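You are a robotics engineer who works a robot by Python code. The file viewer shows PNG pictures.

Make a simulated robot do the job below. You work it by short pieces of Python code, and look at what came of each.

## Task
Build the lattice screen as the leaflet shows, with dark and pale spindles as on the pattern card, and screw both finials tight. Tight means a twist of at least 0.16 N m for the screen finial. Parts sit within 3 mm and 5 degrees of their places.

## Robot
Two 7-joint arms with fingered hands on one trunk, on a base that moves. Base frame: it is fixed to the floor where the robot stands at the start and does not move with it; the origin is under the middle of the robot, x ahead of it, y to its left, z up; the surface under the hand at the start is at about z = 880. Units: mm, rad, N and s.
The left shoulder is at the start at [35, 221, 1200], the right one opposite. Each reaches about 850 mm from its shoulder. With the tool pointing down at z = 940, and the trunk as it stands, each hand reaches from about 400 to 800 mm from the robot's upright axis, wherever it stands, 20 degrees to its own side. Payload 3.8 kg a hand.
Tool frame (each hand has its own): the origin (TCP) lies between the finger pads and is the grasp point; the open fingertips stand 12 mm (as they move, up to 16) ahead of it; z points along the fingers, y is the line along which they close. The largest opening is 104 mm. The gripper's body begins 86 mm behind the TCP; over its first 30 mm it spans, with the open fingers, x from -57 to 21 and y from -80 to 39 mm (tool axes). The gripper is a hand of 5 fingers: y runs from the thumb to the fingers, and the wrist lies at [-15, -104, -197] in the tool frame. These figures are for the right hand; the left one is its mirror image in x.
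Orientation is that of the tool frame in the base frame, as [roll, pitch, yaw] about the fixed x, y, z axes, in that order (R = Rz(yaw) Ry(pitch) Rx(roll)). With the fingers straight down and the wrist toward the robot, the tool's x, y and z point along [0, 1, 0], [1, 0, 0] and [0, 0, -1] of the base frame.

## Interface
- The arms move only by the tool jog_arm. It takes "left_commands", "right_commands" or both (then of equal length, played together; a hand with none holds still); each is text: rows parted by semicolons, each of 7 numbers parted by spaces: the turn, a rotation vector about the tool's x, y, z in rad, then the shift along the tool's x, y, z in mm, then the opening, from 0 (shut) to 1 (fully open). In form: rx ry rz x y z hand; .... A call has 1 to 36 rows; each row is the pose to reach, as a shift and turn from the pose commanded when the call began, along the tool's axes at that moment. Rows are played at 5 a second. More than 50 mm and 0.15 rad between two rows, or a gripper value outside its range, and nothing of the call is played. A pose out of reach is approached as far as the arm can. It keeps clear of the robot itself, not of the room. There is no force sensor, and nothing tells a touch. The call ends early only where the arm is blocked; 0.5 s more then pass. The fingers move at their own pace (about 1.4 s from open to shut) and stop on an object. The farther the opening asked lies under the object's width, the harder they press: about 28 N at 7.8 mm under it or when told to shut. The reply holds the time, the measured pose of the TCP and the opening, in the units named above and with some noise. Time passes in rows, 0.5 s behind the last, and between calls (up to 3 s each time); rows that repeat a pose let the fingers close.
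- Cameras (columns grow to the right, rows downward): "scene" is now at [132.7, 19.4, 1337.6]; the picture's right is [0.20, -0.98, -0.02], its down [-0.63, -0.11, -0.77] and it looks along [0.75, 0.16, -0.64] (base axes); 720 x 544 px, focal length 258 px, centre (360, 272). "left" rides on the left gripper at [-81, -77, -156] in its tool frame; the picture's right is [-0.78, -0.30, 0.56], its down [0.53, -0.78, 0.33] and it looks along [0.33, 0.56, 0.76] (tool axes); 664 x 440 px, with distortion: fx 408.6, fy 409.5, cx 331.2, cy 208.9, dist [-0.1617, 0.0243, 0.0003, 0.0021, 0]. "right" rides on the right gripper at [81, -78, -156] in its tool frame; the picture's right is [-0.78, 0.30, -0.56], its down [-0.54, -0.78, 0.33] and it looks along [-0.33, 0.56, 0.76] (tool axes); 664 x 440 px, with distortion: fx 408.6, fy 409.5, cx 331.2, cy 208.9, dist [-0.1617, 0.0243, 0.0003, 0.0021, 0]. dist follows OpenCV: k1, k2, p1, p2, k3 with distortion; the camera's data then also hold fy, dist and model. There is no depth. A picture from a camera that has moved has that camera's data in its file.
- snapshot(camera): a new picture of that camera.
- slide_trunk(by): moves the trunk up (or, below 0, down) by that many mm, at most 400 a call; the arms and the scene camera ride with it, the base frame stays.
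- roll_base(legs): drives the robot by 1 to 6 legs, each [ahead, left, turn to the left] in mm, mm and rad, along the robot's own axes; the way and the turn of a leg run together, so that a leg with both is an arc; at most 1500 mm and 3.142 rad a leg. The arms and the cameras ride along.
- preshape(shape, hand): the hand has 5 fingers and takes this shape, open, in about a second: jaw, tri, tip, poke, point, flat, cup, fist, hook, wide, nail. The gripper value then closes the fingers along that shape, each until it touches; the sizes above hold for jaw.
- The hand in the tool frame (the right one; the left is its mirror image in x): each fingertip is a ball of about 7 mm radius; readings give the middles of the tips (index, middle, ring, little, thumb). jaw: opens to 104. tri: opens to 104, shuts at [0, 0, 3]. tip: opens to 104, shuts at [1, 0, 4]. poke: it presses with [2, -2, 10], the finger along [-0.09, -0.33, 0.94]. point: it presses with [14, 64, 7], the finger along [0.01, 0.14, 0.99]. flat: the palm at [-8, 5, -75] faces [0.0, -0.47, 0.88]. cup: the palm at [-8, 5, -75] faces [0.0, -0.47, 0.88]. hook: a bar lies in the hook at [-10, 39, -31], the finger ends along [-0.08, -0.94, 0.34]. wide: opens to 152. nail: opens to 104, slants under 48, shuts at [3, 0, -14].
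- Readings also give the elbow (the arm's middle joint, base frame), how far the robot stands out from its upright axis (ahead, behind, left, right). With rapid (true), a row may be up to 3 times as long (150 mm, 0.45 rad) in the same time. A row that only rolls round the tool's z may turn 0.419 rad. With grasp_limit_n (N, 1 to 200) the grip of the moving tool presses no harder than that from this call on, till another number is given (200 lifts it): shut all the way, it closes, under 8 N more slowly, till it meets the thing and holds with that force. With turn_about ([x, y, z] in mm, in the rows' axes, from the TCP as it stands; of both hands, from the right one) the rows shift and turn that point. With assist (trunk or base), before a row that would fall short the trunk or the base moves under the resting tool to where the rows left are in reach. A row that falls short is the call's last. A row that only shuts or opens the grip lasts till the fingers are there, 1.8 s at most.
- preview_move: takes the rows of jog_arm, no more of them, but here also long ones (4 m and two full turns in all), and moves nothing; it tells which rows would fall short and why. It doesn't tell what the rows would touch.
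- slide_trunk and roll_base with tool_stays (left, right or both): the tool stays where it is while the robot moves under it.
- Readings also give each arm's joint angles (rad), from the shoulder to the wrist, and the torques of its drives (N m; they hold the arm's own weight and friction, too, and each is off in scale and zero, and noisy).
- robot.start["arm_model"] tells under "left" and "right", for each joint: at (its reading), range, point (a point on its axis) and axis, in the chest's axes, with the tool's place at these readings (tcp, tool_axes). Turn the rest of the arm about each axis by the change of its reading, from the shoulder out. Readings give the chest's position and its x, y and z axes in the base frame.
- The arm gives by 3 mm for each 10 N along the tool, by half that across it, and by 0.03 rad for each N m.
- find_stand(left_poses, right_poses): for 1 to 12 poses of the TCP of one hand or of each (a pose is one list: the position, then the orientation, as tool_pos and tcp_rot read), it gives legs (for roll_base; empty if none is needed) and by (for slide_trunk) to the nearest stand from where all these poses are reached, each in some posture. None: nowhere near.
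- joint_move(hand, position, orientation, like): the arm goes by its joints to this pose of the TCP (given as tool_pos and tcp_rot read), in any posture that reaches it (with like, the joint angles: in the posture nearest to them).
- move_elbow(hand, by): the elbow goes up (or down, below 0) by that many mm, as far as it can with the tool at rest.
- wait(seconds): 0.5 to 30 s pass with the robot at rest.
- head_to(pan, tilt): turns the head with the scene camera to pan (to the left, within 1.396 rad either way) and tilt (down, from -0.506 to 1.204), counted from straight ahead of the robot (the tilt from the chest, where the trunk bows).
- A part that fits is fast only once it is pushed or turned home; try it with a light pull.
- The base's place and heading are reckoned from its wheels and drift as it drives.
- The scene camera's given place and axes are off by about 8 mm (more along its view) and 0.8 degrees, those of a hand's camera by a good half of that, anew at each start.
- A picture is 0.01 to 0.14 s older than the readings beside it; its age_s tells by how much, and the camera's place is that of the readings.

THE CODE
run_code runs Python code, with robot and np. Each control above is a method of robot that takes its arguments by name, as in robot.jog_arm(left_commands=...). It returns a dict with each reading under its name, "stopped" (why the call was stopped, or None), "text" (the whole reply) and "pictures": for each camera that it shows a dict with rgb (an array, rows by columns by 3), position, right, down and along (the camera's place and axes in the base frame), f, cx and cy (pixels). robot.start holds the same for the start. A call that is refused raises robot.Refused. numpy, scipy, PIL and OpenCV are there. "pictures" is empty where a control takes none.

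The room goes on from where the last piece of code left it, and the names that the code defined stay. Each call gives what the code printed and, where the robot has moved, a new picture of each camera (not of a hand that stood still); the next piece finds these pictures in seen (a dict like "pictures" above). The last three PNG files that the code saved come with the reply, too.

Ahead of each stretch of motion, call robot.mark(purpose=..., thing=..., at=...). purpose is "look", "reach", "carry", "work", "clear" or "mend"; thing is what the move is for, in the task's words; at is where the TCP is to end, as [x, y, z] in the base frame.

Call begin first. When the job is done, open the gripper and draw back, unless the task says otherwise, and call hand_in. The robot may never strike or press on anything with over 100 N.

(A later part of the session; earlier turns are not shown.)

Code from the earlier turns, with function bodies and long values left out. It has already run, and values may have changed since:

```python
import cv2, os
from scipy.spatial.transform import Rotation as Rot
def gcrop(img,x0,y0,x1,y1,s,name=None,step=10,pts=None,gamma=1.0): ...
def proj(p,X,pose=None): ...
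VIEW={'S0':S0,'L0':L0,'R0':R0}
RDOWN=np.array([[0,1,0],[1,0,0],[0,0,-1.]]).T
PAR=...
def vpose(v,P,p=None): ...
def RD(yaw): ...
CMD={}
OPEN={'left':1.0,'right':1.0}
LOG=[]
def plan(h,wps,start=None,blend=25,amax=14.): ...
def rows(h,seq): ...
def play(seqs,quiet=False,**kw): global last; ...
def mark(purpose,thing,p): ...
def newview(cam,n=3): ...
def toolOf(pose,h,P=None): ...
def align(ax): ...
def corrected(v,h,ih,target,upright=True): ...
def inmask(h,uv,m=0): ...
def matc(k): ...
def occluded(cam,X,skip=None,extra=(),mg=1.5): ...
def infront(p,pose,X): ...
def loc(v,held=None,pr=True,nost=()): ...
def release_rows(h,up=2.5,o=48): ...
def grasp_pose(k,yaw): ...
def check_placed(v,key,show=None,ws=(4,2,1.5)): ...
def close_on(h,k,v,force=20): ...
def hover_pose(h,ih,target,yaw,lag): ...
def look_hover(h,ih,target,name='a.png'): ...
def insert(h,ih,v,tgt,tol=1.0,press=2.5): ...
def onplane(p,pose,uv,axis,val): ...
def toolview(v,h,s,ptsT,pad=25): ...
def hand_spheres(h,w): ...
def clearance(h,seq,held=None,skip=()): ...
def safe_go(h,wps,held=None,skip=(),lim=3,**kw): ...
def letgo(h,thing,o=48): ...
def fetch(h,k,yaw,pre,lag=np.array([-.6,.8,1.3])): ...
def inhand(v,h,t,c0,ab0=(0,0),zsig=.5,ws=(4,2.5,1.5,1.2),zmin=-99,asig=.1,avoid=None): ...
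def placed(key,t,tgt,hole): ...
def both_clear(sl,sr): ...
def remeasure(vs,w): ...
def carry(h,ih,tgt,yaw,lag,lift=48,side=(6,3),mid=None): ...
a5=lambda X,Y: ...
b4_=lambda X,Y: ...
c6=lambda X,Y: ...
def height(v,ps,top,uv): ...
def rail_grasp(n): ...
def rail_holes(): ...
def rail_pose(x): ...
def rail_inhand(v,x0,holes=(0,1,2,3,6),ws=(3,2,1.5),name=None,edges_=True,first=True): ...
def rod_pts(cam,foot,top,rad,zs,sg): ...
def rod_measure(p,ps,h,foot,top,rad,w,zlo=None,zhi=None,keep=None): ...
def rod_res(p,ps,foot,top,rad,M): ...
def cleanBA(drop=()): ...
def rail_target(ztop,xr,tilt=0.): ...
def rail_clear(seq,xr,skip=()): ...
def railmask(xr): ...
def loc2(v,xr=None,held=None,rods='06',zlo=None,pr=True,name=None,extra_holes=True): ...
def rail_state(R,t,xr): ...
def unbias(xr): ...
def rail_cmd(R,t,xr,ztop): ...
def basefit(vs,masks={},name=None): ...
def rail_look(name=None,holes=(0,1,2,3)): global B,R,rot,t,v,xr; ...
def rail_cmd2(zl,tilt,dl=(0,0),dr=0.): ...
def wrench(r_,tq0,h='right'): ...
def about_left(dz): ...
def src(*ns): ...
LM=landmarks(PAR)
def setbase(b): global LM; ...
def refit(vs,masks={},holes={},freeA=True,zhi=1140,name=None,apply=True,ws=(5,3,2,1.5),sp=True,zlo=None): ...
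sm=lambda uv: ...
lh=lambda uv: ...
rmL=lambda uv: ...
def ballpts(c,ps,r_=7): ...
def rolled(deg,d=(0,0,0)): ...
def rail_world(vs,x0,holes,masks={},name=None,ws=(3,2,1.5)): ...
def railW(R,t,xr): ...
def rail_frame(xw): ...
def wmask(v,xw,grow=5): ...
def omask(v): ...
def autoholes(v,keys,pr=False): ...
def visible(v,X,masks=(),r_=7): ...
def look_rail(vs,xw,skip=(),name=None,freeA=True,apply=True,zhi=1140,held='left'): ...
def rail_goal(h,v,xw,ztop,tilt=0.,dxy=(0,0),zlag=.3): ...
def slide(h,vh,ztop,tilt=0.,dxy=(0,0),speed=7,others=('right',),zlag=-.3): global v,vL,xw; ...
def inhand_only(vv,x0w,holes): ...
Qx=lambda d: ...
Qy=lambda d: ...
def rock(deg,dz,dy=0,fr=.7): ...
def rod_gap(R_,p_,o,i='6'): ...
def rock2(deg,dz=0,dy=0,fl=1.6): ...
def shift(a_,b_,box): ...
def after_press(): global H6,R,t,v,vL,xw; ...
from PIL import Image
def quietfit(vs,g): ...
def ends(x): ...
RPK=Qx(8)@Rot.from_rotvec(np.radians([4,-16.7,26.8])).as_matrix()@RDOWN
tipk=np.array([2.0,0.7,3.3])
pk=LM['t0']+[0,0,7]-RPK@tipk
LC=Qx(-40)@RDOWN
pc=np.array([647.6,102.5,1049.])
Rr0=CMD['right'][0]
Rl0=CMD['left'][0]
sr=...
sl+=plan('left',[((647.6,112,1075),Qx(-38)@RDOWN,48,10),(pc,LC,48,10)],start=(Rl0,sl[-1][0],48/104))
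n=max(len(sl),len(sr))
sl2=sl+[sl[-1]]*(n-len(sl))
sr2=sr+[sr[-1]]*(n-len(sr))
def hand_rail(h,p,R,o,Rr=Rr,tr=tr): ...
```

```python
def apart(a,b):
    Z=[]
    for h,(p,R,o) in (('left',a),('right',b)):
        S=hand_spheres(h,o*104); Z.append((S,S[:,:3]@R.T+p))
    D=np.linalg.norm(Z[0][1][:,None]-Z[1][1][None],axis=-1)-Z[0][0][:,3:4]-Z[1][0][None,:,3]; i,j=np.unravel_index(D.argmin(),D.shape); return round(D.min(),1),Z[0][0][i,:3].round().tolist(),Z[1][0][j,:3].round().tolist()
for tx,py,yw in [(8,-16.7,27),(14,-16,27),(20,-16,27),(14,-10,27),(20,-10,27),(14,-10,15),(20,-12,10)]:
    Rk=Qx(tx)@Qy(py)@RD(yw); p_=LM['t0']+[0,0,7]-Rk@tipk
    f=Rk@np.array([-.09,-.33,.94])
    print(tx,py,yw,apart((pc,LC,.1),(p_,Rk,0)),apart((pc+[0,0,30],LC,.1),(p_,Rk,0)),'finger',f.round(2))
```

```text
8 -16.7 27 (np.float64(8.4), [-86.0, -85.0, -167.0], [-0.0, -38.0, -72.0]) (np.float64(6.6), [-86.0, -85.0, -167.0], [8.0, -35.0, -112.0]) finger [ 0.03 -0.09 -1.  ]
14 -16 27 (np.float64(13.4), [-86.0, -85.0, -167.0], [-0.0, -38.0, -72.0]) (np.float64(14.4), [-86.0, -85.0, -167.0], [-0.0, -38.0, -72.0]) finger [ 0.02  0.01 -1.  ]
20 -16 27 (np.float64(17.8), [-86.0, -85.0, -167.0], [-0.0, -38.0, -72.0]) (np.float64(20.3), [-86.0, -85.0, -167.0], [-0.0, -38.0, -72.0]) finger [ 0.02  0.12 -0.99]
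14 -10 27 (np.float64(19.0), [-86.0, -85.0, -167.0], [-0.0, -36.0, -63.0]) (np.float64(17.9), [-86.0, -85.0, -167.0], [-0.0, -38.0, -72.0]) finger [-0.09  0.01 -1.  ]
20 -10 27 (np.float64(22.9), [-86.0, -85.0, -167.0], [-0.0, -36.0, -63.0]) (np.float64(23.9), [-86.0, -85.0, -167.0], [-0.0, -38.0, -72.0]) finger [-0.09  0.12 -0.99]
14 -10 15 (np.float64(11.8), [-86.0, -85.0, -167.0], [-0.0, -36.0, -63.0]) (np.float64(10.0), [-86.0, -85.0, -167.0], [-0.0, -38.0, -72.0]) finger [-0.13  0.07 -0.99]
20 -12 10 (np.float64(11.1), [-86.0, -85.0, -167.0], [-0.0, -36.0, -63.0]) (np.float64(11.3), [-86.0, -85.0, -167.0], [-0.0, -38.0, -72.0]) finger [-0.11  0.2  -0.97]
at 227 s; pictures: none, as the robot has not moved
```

```python
RPK=Qx(20)@Qy(-10)@RD(27); pk=LM['t0']+[0,0,7]-RPK@tipk
pc=np.array([647.8,103.5,1049.])
sr=plan('right',[((647.5,-134.3,1113),Rr0,11,9)])
sr+=plan('right',[((647.5,-134.3,1125),Rr0,30,8),((647.5,-134.3,1215),Rr0,30,32),((647,-60,1226),None,30,42),(pk+[0,-6,26],RPK,20,42)],start=(sr[-1][1],sr[-1][0],sr[-1][2]))
sl=plan('left',[((647.4,119.5,1091),Rl0,0,6)])
sl+=[(sl[-1][0],Rl0,48/104)]*4
sl+=plan('left',[((647.6,112,1075),Qx(-38)@RDOWN,48,10),(pc,LC,48,10)],start=(Rl0,sl[-1][0],48/104))
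both_clear(sl,sr)
mark('mend','jammed rail: hold the rod down and lift the low end',pc)
r=play({'left':sl,'right':sr}); tqL2=np.array(r['left_joint torques'])
r=robot.preshape(shape='poke',hand='right'); last=r; print(r['text'])
v=newview('right',3); vL=newview('left',3)
xw=look_rail([vL,v],np.r_[648,-5.6,1091,np.radians([-4.4,0,0])],skip=(0,6),held=None); print(ends(xw))
```

```text
hands apart [182. 181. 180. 179. 179. 180. 181. 184. 195. 208. 201. 177. 150. 116.  81.  53.  37.  31.]
left at [ 646.27  103.36 1048.2 ] err [-1.53 -0.14 -0.8 ] rot [0.24 0.29 0.31] w 48.7 q [ 1.11  0.64 -0.76  1.43  1.21 -1.03  0.76]
right at [ 646.53  112.69 1217.  ] err [-0.48 -0.44  0.24] rot [-0.    0.16  0.05] w 18.6 q [ 1.94  0.16 -1.52  1.07 -1.68  0.86 -2.48]
clock: 233.4
left_tool_pos: [667.9, 184.8, 1048.5]
left_tcp_rot: [-3.133, 0.697, 1.948]
left_grip_width: 48.7
left_shape: tri
left_fingertips: [[-8.3, 30.6, 4.1], [7.9, 30.2, 2.2], [24.9, -7.2, -55.2], [36.6, -8.4, -62.0], [0.0, -31.9, 2.6]]
left_joint angles: [1.108, 0.637, -0.757, 1.435, 1.208, -1.031, 0.757]
left_joint torques: [16.79, 2.03, 7.29, 3.14, 0.3, 0.94, -0.11]
left_elbow: [209.5, 301.4, 1093.3]
right_tool_pos: [665.3, 193.7, 1216.8]
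right_tcp_rot: [2.828, -0.236, 2.415]
right_grip_width: 0.0
right_shape: poke
right_fingertips: [[0.6, 5.3, 3.6], [-8.5, -3.6, -42.6], [-25.1, -8.2, -49.6], [-37.7, -8.0, -56.2], [9.7, 1.0, -39.4]]
right_joint angles: [1.944, 0.166, -1.517, 1.068, -1.684, 0.86, -2.48]
right_joint torques: [23.19, 1.86, 9.33, -1.81, -0.5, -0.9, -0.01]
right_elbow: [481.4, -256.9, 1289.9]
trunk travel left (down, up): [-277.0, 179.0]
robot x, y, heading: [102.0, -143.1, 0.358]
stands out: [712.0, 361.0, 458.0, 358.0]
chest position: [97.3, -146.9, 1204.2]
chest axes: [[0.9323, 0.3513, -0.0862], [-0.3526, 0.9358, 0.0], [0.0807, 0.0304, 0.9963]]
head pan, tilt: [0.201, 0.611]
base [647.87  -5.57] -89.74 change [-0.3   0.12] -0.12 sd [0.86 0.89] 0.12 | A [578.09  80.3 ] -90.15
   L52 [-0.01 -0.01  0.01] [-0.02  0.14  0.29] [('6', 57, 0.09)]
   R65 [0.01 0.01 0.  ] [ 0.06 -0.12  0.11] []
   holes {'L52': (['A5', 'A6'], [1, 2, 3, 4]), 'R65': ([], [1])}
['L52', 'R65'] rail top [ 647.43   -5.32 1091.28] rot [-4.6  -0.1  -0.02] sd [0.08 0.13 0.15] [0.13 0.16 0.06] 
   mouths: left [  -0.34   -1.76 -120.29] right [ -0.46  -0.94 -99.77] hole px [ 0.  -0.2 -0.2 -0.2 -0.3 -0.1 -0.  -0.1 -0.1  1.1]
   left tool [ 646.2   102.2  1049.47] -cmd [-1.6  -1.3   0.47] rot-cmd [0.2  0.31 0.31]
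   right tool [ 648.14  113.3  1216.17] -cmd [ 1.13  0.17 -0.59] rot-cmd [ 0.06 -0.01 -0.08]
top z L 1081.0 R 1101.5 tilt -4.60 roll -0.10 yaw -0.02 centre [647.43  -5.32]
at 233 s; pictures: scene, right, left
```

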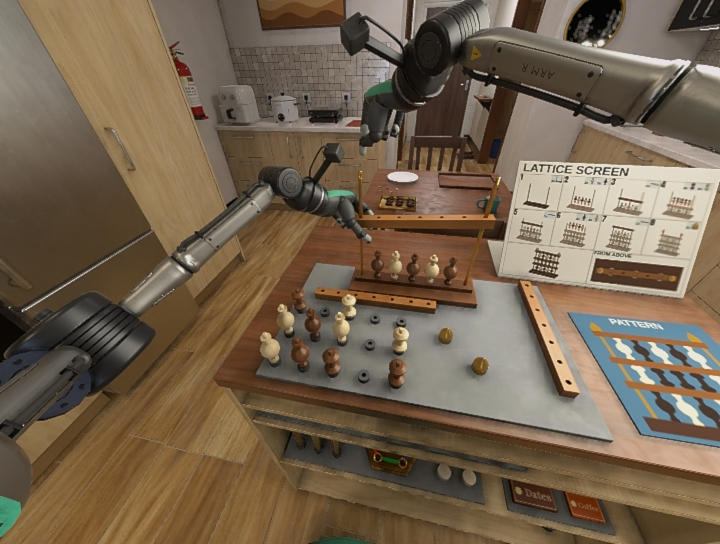

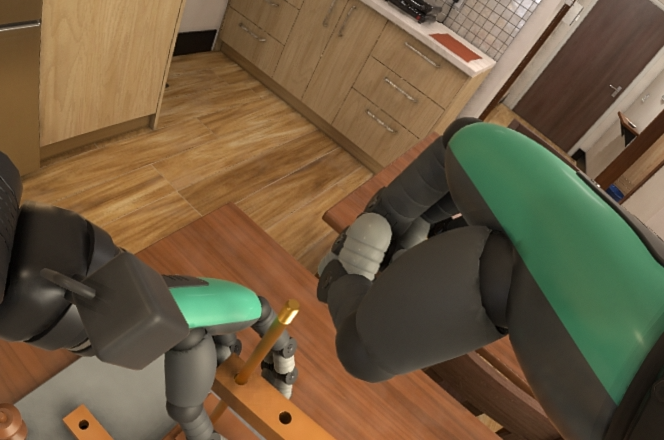

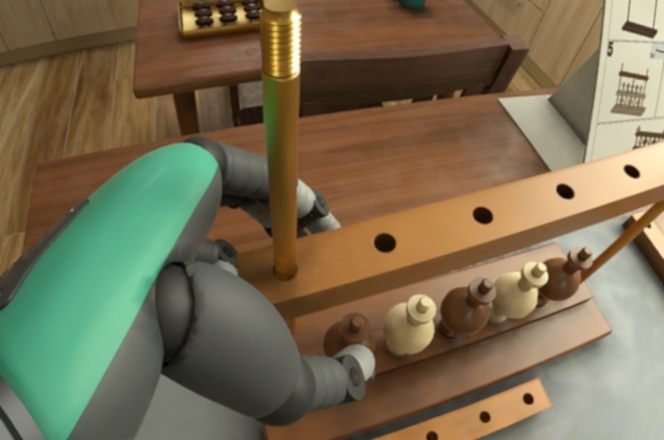

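```python
gcrop(VIEW[vL]['rgb'],235,220,345,310,10,'a.png',step=0,gamma=.7)
gcrop(VIEW[v]['rgb'],220,230,380,400,6,'b.png',step=0,gamma=.7)
print('rod top px in right view',proj(VIEW[v],LM['t0'][None],vpose(v,PAR)),'left',proj(VIEW[vL],LM['t0'][None],vpose(vL,PAR)))
for i in range(56,76): print(i,LOG[i][1]['right_shape'],LOG[i][1]['right_fingertips'][0],LOG[i][1]['left_shape'],LOG[i][1]['left_fingertips'][0])
```

```text
rod top px in right view [[292.35 305.12]] left [[278.75   8.4 ]]
56 tri [8.8, 17.1, 4.1] tri [-8.9, 1.1, 3.4]
57 tri [8.8, 17.1, 4.1] tri [-7.7, 0.2, 2.1]
58 tri [10.2, 17.5, 3.6] poke [-2.5, 0.3, 3.1]
59 tri [10.2, 17.5, 3.6] poke [-1.5, 1.8, 3.1]
60 tri [9.9, 16.1, 5.6] poke [-3.2, -2.3, 1.6]
61 tri [9.6, 15.4, 3.7] poke [-2.5, 1.4, 2.7]
62 tri [9.5, 13.7, 3.3] poke [-2.5, 1.4, 2.7]
63 tri [9.3, 28.2, 3.6] poke [-2.5, 1.4, 2.7]
64 tri [8.8, 27.5, 3.3] poke [-2.5, 1.4, 2.7]
65 tri [9.1, 17.2, 3.3] poke [-2.5, 1.4, 2.7]
66 tri [8.5, 17.8, 2.7] poke [-2.5, 1.4, 2.7]
67 tri [8.5, 17.8, 2.7] poke [-2.5, 1.4, 2.7]
68 tri [9.0, 30.0, 3.7] tri [-8.9, 58.2, 2.9]
69 tri [9.1, 22.4, 4.9] tri [-9.4, 27.7, 4.0]
70 poke [2.8, -0.3, 3.5] tri [-9.1, 16.7, 4.0]
71 poke [2.0, 0.7, 3.3] tri [-9.1, 16.7, 4.0]
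72 poke [2.0, 0.7, 3.3] tri [-8.6, 17.1, 3.8]
73 poke [2.0, 0.7, 3.3] tri [-9.0, 15.7, 4.4]
74 poke [2.0, 0.7, 3.3] tri [-6.8, 16.6, 4.1]
75 poke [2.0, 0.7, 3.3] tri [-6.8, 16.6, 4.1]
at 233 s; pictures: a.png, b.png
```

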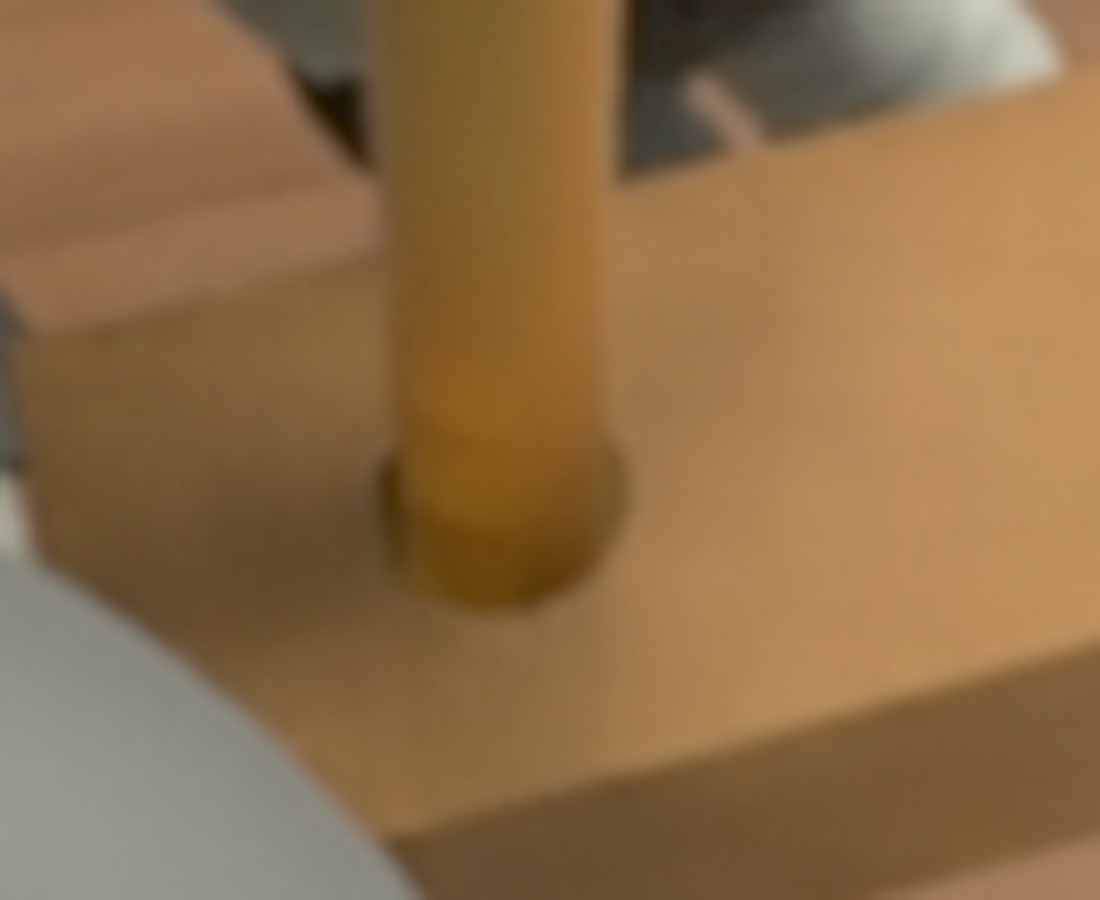

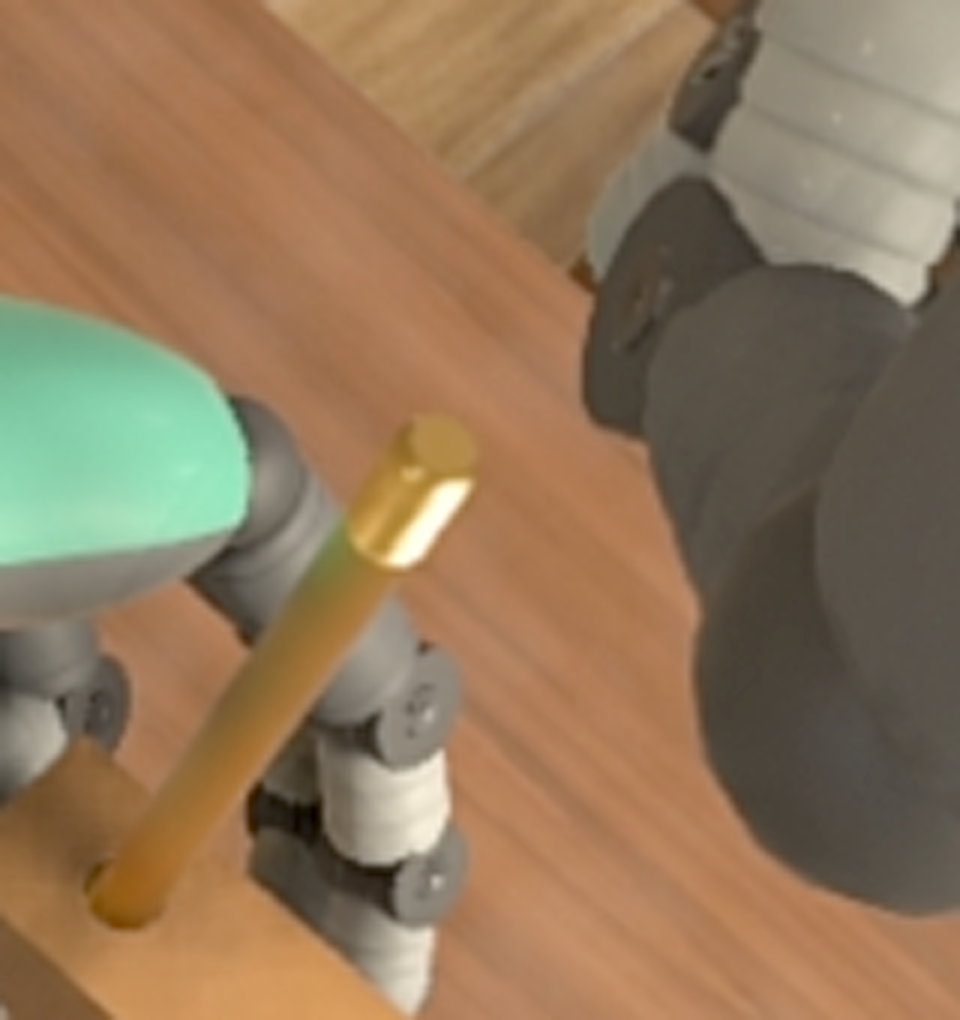

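```python
tipk=np.array([1.2,3.5,3.4]); pk=LM['t0']+[0,0,7]-RPK@tipk-np.array([1.1,.2,-.6]); print(pk)
pc=np.array([648.4,103.5,1049.])
OPEN['right']=0
sr=plan('right',[(pk+[0,0,4],RPK,0,8)])
sl=[(pc,LC,0)]*max(len(sr),6)
r=play({'left':sl,'right':sr})
print(r['left_fingertips'],r['right_fingertips'][0]); wrench(r,tqL2,'left'); tqR2=np.array(r['right_joint torques'])
v=newview('right',3); vL=newview('left',3)
xw=look_rail([vL,v],xw,skip=(0,6),held=None); print(ends(xw))
R,t=toolOf(vpose(v,PAR),'right'); print('tip-rod top',R@np.array(r['right_fingertips'][0])+t-LM['t0'])
print('rod top px',proj(VIEW[v],LM['t0'][None],vpose(v,PAR)))
R,t=toolOf(vpose(vL,PAR),'left'); print('left tips',np.array(r['left_fingertips'])[[0,1,4]]@R.T+t)
```

```text
[ 643.05  118.66 1190.79]
left at [ 646.56  103.57 1048.  ] err [-1.84  0.07 -1.  ] rot [0.06 0.38 0.3 ] w 12.8 q [ 1.11  0.64 -0.76  1.43  1.21 -1.03  0.76]
right at [ 643.18  117.94 1195.5 ] err [ 0.13 -0.72  0.71] rot [0.02 0.11 0.04] w 0.0 q [ 1.92  0.17 -1.54  1.11 -1.73  0.83 -2.43]
[[-8.6, 10.1, 6.1], [8.0, 13.5, 3.0], [24.9, -7.2, -55.2], [36.6, -8.4, -62.0], [0.1, -15.5, 3.0]] [2.9, 1.4, 2.9]
hand exerts F [-0.46 -0.83  0.46] M [ 0.17  0.1  -0.09] sd [1.55 0.99 0.81 0.19 0.22 0.2 ]
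base [647.4   -5.29] -89.8 change [-0.47  0.28] -0.06 sd [0.85 0.47] 0.12 | A [577.78  80.7 ] -90.24
   L53 [ 0.01  0.02 -0.01] [ 0.57 -0.24  0.17] [('6', 55, 0.08)]
   R66 [ 0.05  0.06 -0.01] [ 0.51 -0.28  0.94] [('0', 7, 0.14)]
   holes {'L53': (['A5', 'A6'], [1, 2, 3, 4]), 'R66': ([], [])}
['L53', 'R66'] rail top [ 647.09   -5.41 1090.64] rot [-4.86  0.05 -0.11] sd [0.09 0.17 0.18] [0.13 0.16 0.06] 
   mouths: left [  -0.09   -2.27 -121.5 ] right [ -0.58  -1.35 -99.84] hole px [ 0.3 -0.  -0.2  0.  -0.3 -0.   0.1 -0.2]
   left tool [ 646.66  102.75 1049.02] -cmd [-1.74 -0.75  0.02] rot-cmd [0.17 0.33 0.24]
   right tool [ 645.3   119.01 1195.13] -cmd [2.24 0.35 0.34] rot-cmd [ 0.1  -0.04 -0.05]
top z L 1079.8 R 1101.5 tilt -4.86 roll 0.05 yaw -0.11 centre [647.09  -5.41]
tip-rod top [-1.21  0.39 12.17]
rod top px [[319.26 287.55]]
left tips [[ 656.81   92.28 1049.78]
 [ 660.09  107.03 1041.52]
 [ 631.15  100.84 1046.74]]
at 236 s; pictures: scene, right, left
```

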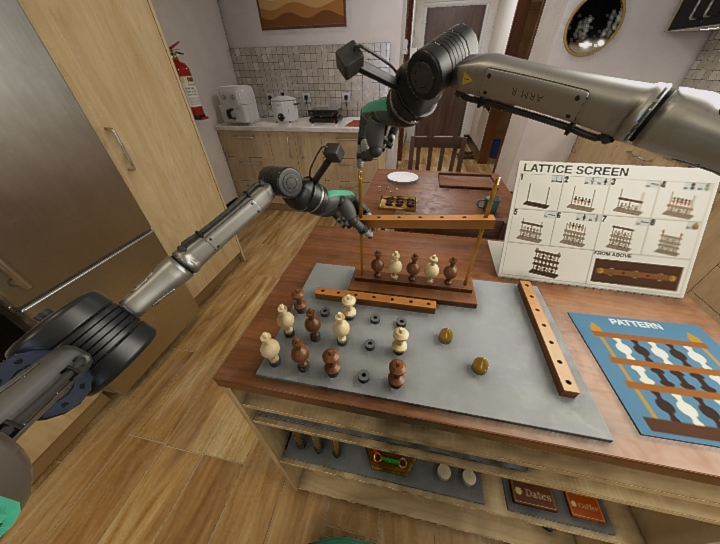

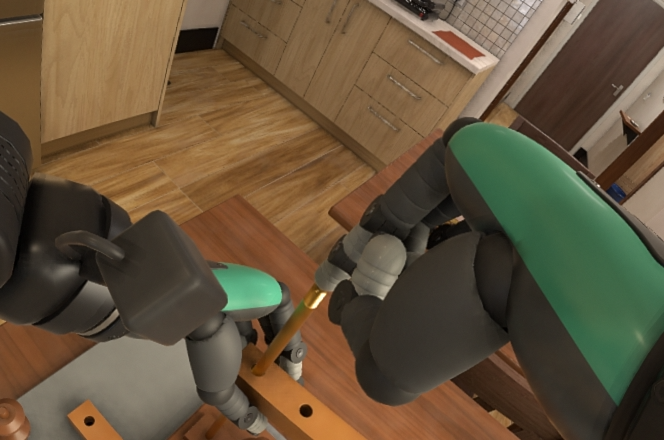

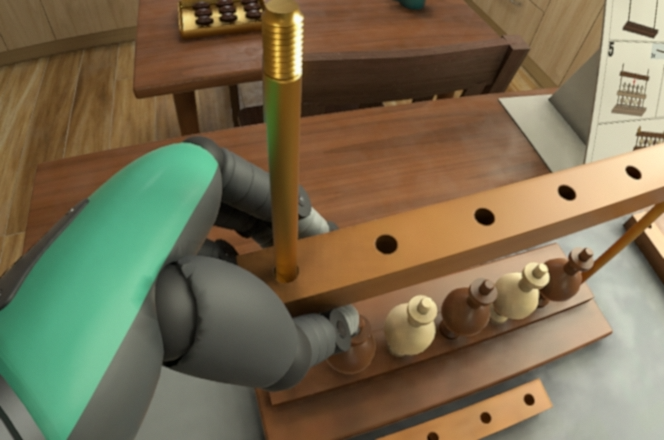

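```python
pk=np.array([645.0,118.8,1189.6])
def lift_step(P,L,n=6,roll=0):
    global r,v,vL,xw
    pr0=CMD['right'][1]; pl0=CMD['left'][1]; pr=pk-[0,0,P]; pl=pc+[0,0,L]
    sr=[(np.r_[pr[:2],pr0[2]+(pr[2]-pr0[2])*min(1,(i+1)/(n-2))],RPK,0) for i in range(n)]
    sl=[(np.r_[pl[:2],pl0[2]+(pl[2]-pl0[2])*max(0,(i-1)/(n-2))],Qy(roll)@LC,0) for i in range(n)]
    r=play({'left':sl,'right':sr})
    print(r['left_fingertips'][:2],r['left_fingertips'][4],r['right_fingertips'][0]); wrench(r,tqL2,'left'); wrench(r,tqR2,'right')
    v=newview('right',2); vL=newview('left',3)
mark('mend','jammed rail: lift the low end',pc+[0,0,20])
lift_step(14,12)
xw=look_rail([vL],xw,skip=(0,6),held=None,apply=False); print(ends(xw))
```

```text
left at [ 644.75  100.52 1048.5 ] err [ -3.65  -2.98 -12.5 ] rot [0.06 0.55 0.09] w 6.9 q [ 1.11  0.64 -0.76  1.44  1.2  -1.04  0.76]
right at [ 646.42  116.59 1187.9 ] err [ 1.42 -2.21 12.3 ] rot [ 0.84 -0.47 -0.06] w 0.0 q [ 1.91  0.19 -1.55  1.14 -1.75  0.8  -2.4 ]
[[-5.7, 8.6, 2.4], [11.1, -2.6, -1.7]] [0.6, -4.2, -0.2] [2.1, 2.1, 3.8]
hand exerts F [ 5.44  3.5  22.17] M [-0.06 -0.08 -0.15] sd [1.54 1.   0.82 0.19 0.22 0.2 ]
hand exerts F [  3.7    3.36 -22.62] M [ 0.3  -0.1   0.27] sd [1.52 1.32 0.84 0.2  0.23 0.19]
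base [648.47  -5.17] -89.87 change [1.07 0.12] -0.07 sd [0.85 0.88] 0.12 | A [578.51  80.43] -90.19
   L54 [-0.    0.02 -0.01] [ 0.05 -0.05 -0.28] [('6', 56, 0.07)]
   holes {'L54': (['A5', 'A6'], [1, 2, 3, 4])}
['L54'] rail top [ 648.66   -5.76 1089.77] rot [-4.87  0.51 -0.27] sd [0.09 0.17 0.18] [0.14 0.15 0.07] 
   mouths: left [   0.56   -2.75 -122.4 ] right [  -0.56   -1.83 -100.67] hole px [ 0.3 -0.1 -0.3 -0.1 -0.3 -0.   0.1 -0.2]
   left tool [ 644.96   99.85 1047.91] -cmd [ -3.44  -3.65 -13.09] rot-cmd [0.17 0.58 0.29]
top z L 1078.9 R 1100.6 tilt -4.87 roll 0.51 yaw -0.27 centre [648.66  -5.76]
at 237 s; pictures: scene, right, left
```

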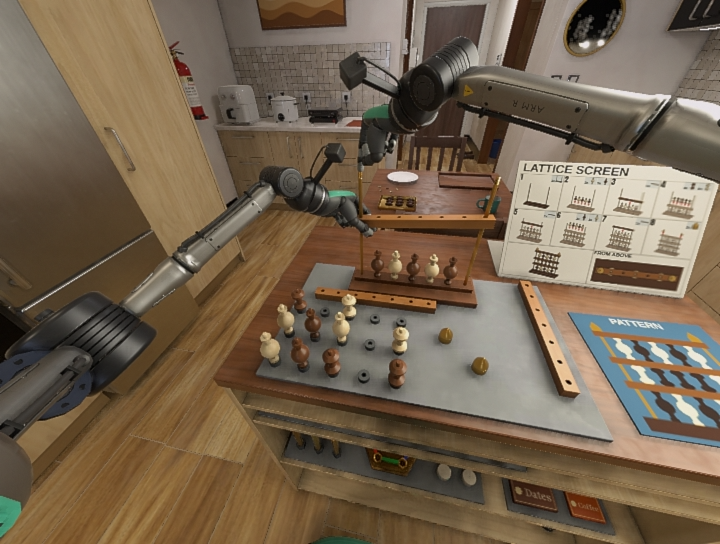

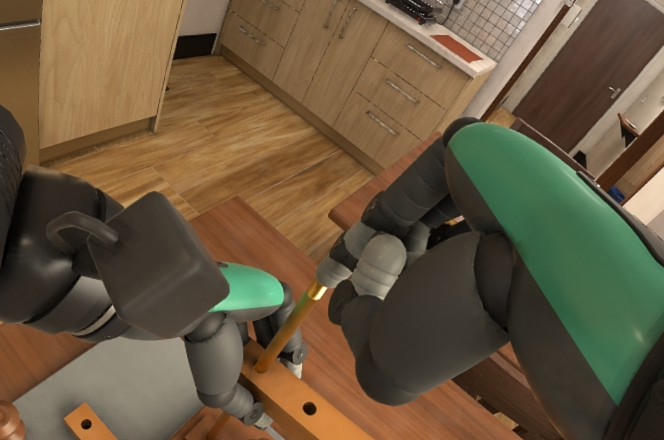

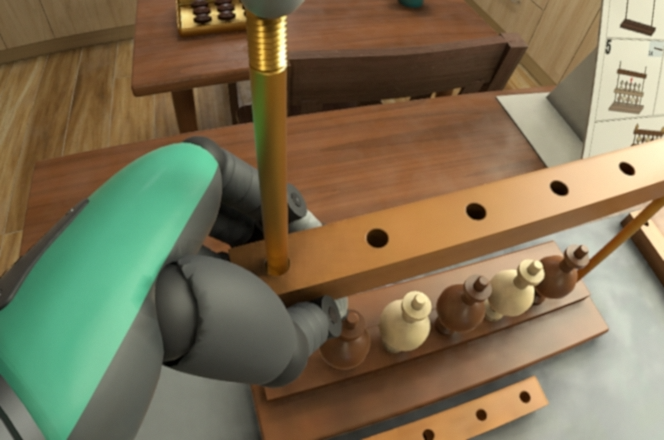

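```python
pk[:2]+=[-.3,1.0]; pc[:2]+=[0,-1]
lift_step(22,20)
Image.fromarray(VIEW[vL]['rgb']).resize((1328,880),Image.LANCZOS).save('a.png')
```

```text
left at [ 644.5   100.72 1050.  ] err [ -3.9   -1.78 -19.  ] rot [0.28 1.   0.3 ] w 6.9 q [ 1.11  0.63 -0.76  1.44  1.2  -1.05  0.77]
right at [ 646.3   118.24 1187.3 ] err [ 1.6  -1.56 19.7 ] rot [ 1.28 -0.93 -0.1 ] w 0.0 q [ 1.9   0.19 -1.55  1.15 -1.76  0.79 -2.39]
[[-6.1, 9.5, 2.3], [11.1, -2.6, -1.7]] [0.6, -4.2, -0.2] [1.5, 1.6, 2.9]
hand exerts F [ 4.43  0.53 32.93] M [ 0.19  0.03 -0.05] sd [1.53 0.99 0.82 0.19 0.22 0.2 ]
hand exerts F [  5.38   7.41 -34.4 ] M [0.17 0.15 0.36] sd [1.53 1.34 0.84 0.2  0.23 0.19]
at 239 s; pictures: scene, a.png
```

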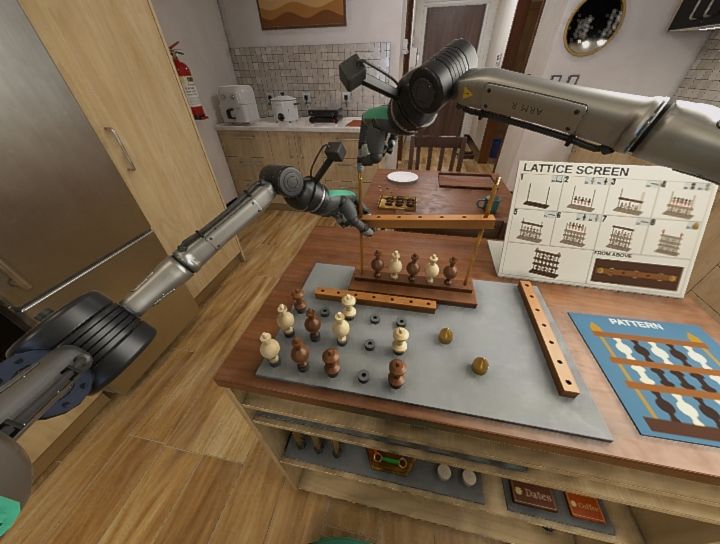

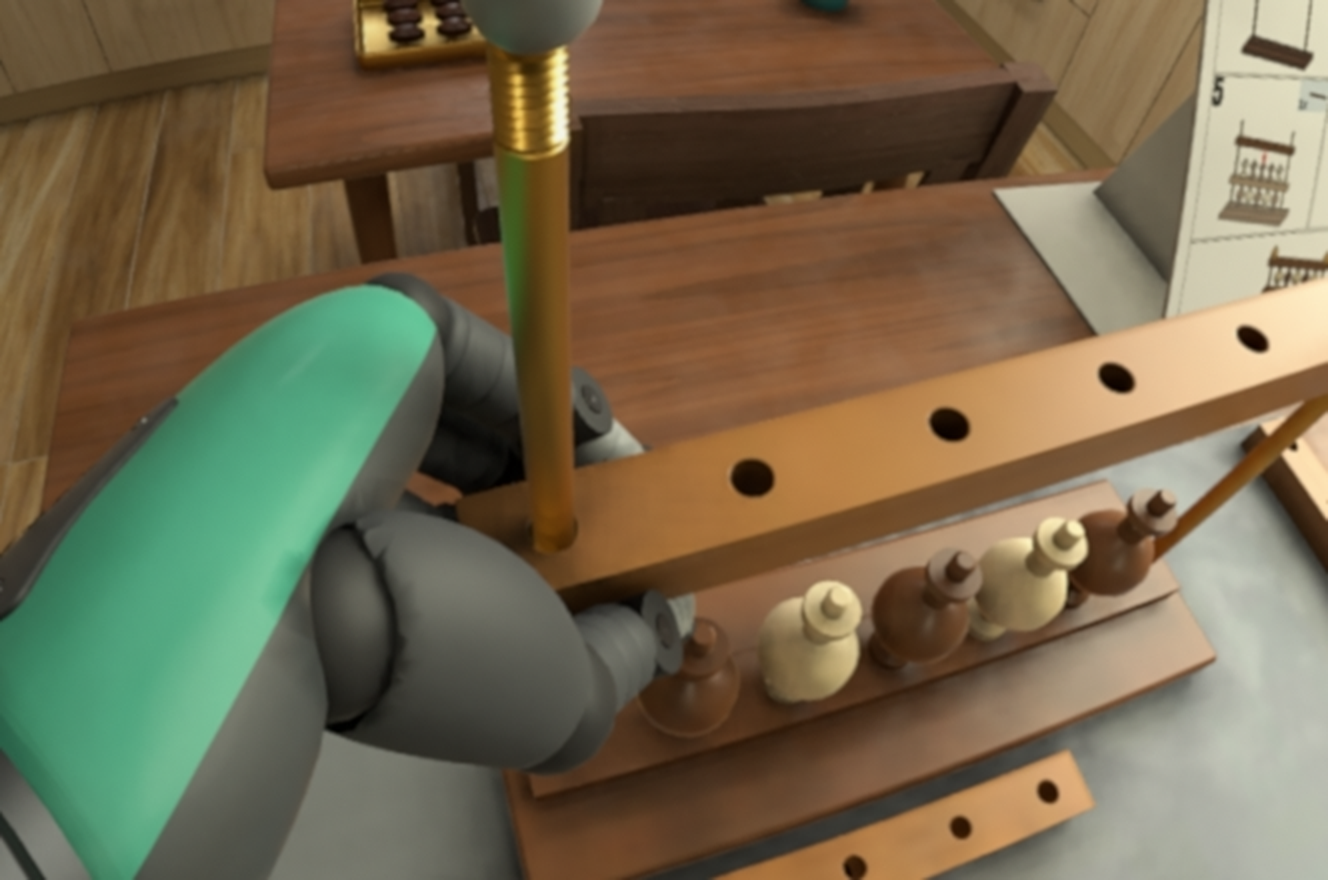

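```python
pc[0]-=1.2; pk[0]-=.3
def lift_rock(P,L,angs):
    global r,v,vL
    pr0=CMD['right'][1]; pl0=CMD['left'][1]; pr=pk-[0,0,P]; pl=pc+[0,0,L]; n=len(angs); d=np.array([0,0,-23.])
    sr=[(np.r_[pr[:2],pr0[2]+(pr[2]-pr0[2])*min(1,(i+1)/2)],RPK,0) for i in range(n)]
    sl=[(np.r_[pl[:2],pl0[2]+(pl[2]-pl0[2])*min(1,(i+1)/3)]+Qy(a)@d-d,Qy(a)@LC,0) for i,a in enumerate(angs)]
    r=play({'left':sl,'right':sr})
    print(r['left_fingertips'][:2],r['left_fingertips'][4],r['right_fingertips'][0]); wrench(r,tqL2,'left'); wrench(r,tqR2,'right')
    v=newview('right',2); vL=newview('left',3)
lift_rock(27,25,[0,2,4,6,6])
xw=look_rail([vL],xw if r['left_tool_pos'][2]<1058 else np.r_[648,-5.6,1101,0,0,0],skip=(0,6),held=None,apply=False); print(ends(xw))
```

```text
left at [ 642.43  100.34 1052.4 ] err [ -2.37  -2.16 -21.73] rot [0.53 1.4  0.06] w 5.7 q [ 1.17  0.6  -0.76  1.37  1.25 -1.16  0.78]
right at [ 646.34  118.33 1187.1 ] err [ 1.94 -1.47 24.5 ] rot [ 1.58 -1.15 -0.07] w 0.0 q [ 1.9   0.2  -1.55  1.15 -1.77  0.78 -2.38]
[[-6.1, 11.7, 2.6], [11.0, -2.3, -0.9]] [0.6, -5.2, -0.4] [2.3, 0.2, 2.7]
hand exerts F [ 1.57  2.03 38.42] M [ 0.33 -0.02 -0.12] sd [1.46 0.95 0.83 0.2  0.22 0.19]
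hand exerts F [  7.98   9.16 -44.67] M [ 0.46 -0.06  0.29] sd [1.54 1.35 0.83 0.2  0.23 0.19]
base [648.72  -5.22] -89.89 change [ 0.25 -0.05] -0.02 sd [0.4  0.45] 0.12 | A [578.99  80.49] -90.19
   L56 [ 0.03 -0.03 -0.04] [-0.39 -0.82 -0.22] [('6', 40, 0.03)]
   holes {'L56': (['A3', 'A4', 'A5', 'A6', 'C1'], [1])}
['L56'] rail top [ 648.5    -5.15 1089.96] rot [-5.1   0.46 -0.2 ] sd [0.65 0.26 2.27] [1.54 0.22 0.45] 
   mouths: left [   0.01   -2.21 -122.71] right [ -0.79  -1.2  -99.95] hole px [0. 0.]
   left tool [ 641.57  100.08 1051.76] -cmd [ -3.23  -2.42 -22.37] rot-cmd [0.49 1.25 0.16]
top z L 1078.6 R 1101.3 tilt -5.10 roll 0.46 yaw -0.20 centre [648.5   -5.15]
at 240 s; pictures: scene, left
```

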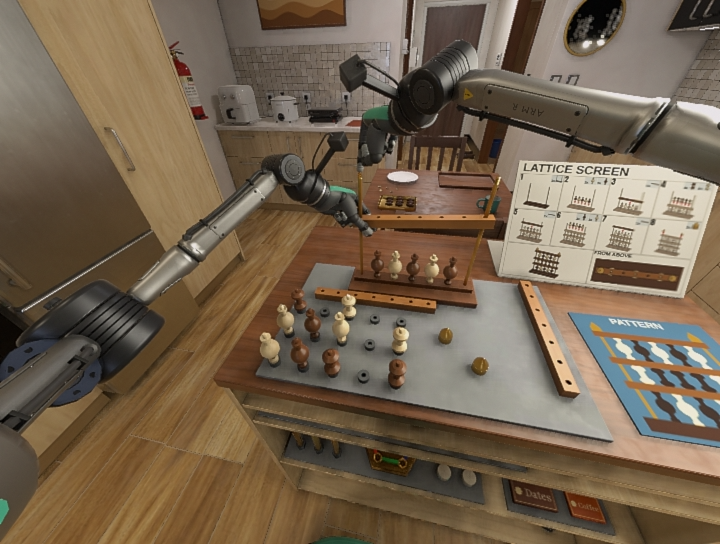

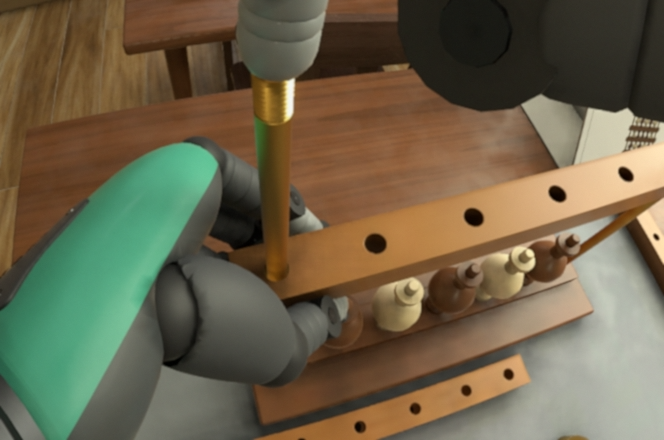

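```python
def lift_rock(P,L,angs,dx=0):
    global r,v,vL
    pr0=CMD['right'][1]; pl0=CMD['left'][1]; pr=pk-[0,0,P]; pl=pc+[dx,0,L]; n=len(angs); d=np.array([0,0,-10.])
    sr=[(np.r_[pr[:2],pr0[2]+(pr[2]-pr0[2])*min(1,(i+1)/2)],RPK,0) for i in range(n)]
    sl=[(np.r_[pl[:2],pl0[2]+(pl[2]-pl0[2])*min(1,(i+1)/3)]+Qy(a)@d-d,Qy(a)@LC,0) for i,a in enumerate(angs)]
    print(robot.preview_move(left_commands=rows('left',sl))['text'][:60])
    r=play({'left':sl,'right':sr})
    print(r['left_fingertips'][:2],r['left_fingertips'][4],r['right_fingertips'][0]); wrench(r,tqL2,'left'); wrench(r,tqR2,'right')
    v=newview('right',2); vL=newview('left',3)
lift_rock(28,26,[2,-3,-8,-13,-17,-20,-20])
xw=look_rail([vL],np.r_[648.3,-5.4,1090.7,np.radians([-4.7,-1,0])] if r['left_tool_pos'][2]<1062 else np.r_[648,-5.6,1101,0,0,0],skip=(0,6),held=None,apply=False); print(ends(xw))
```

```text
every row is in reach
left fingertips at the last pose, as n
left at [ 647.55  100.3  1054.1 ] err [ -3.07  -2.2  -21.5 ] rot [0.55 1.69 0.27] w 6.6 q [ 0.95  0.73 -0.73  1.63  1.02 -0.72  0.75]
right at [ 647.66  118.15 1187.3 ] err [ 3.26 -1.65 25.7 ] rot [ 1.66 -0.92  0.03] w 0.0 q [ 1.9   0.19 -1.55  1.15 -1.76  0.78 -2.39]
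[[-5.7, 12.9, 3.4], [11.0, -2.3, -0.9]] [0.0, -5.4, 1.6] [2.7, -2.9, 2.1]
hand exerts F [ 3.63  1.13 40.65] M [ 0.02 -0.49  0.04] sd [1.89 1.2  0.79 0.17 0.21 0.23]
hand exerts F [  9.12   9.93 -47.22] M [ 0.32 -0.01  0.31] sd [1.54 1.34 0.83 0.2  0.23 0.19]
base [647.28  -6.01] -90.06 change [-1.45 -0.79] -0.17 sd [0.9  0.83] 0.12 | A [578.99  80.49] -90.19
   L57 [-0.08  0.03 -0.04] [-0.06  0.65  0.57] [('0', 27, 0.2), ('6', 68, 0.29)]
   holes {'L57': ([], [2, 3, 4])}
['L57'] rail top [ 646.2    -6.49 1090.45] rot [-4.88 -0.8  -0.21] sd [0.19 0.22 0.17] [0.12 0.15 0.11] 
   mouths: left [  -0.26   -2.64 -121.73] right [ -1.34  -1.71 -99.98] hole px [ 0.2 -0.  -0.2  0.1  0.   0.1]
   left tool [ 647.     99.94 1053.2 ] -cmd [ -3.62  -2.56 -22.4 ] rot-cmd [0.52 1.72 0.44]
top z L 1079.6 R 1101.3 tilt -4.88 roll -0.80 yaw -0.21 centre [646.2   -6.49]
at 242 s; pictures: scene, left
```

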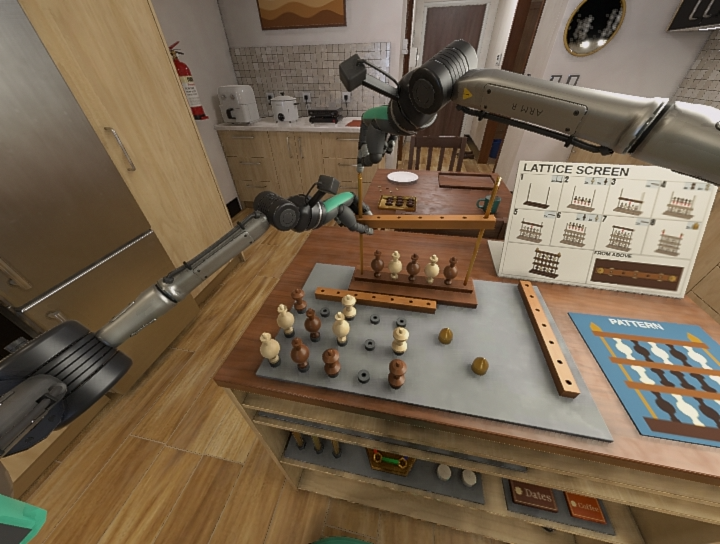

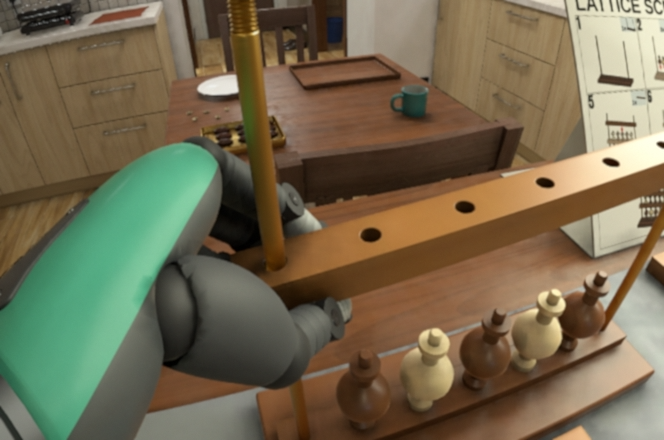

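```python
x3=np.r_[647.8,-5.6,1091.2,np.radians([-4.6,0,0])]; Rr,tr=rail_frame(x3); Hh=rail_holes()@Rr.T+tr
tiles=[]
for k,i in [('R47',6),('R48',6),('R49',6),('R55',6),('L35',0),('L49',0),('L52',0),('L54',0),('L57',0)]:
    if 'v'+k not in PAR: PAR['v'+k]=np.zeros(6)
    uv=proj(VIEW[k],Hh[i][None],vpose(k,PAR))[0]; print(k,uv.round(0))
    im=VIEW[k]['rgb']; u0,v0=int(uv[0])-22,int(uv[1])-22
    c=np.zeros((44,44,3)); 
    if 0<=u0<620 and 0<=v0<396: c=im[v0:v0+44,u0:u0+44].astype(float)
    c=(np.clip(c/max(np.percentile(c,98),1),0,1)**.8*255).astype(np.uint8)
    tiles.append(cv2.resize(c,(440,440),interpolation=cv2.INTER_CUBIC))
Image.fromarray(np.vstack([np.hstack(tiles[i:i+3]) for i in (0,3,6)])).save('a.png')
gcrop(VIEW[v]['rgb'],270,240,380,330,9,'b.png',step=0,gamma=.7)
```

```text
R47 [217. 343.]
R48 [341. 271.]
R49 [339. 273.]
R55 [312. 289.]
L35 [211. 356.]
L49 [320. 288.]
L52 [285. 267.]
L54 [279. 263.]
L57 [275. 258.]
at 242 s; pictures: a.png, b.png
```

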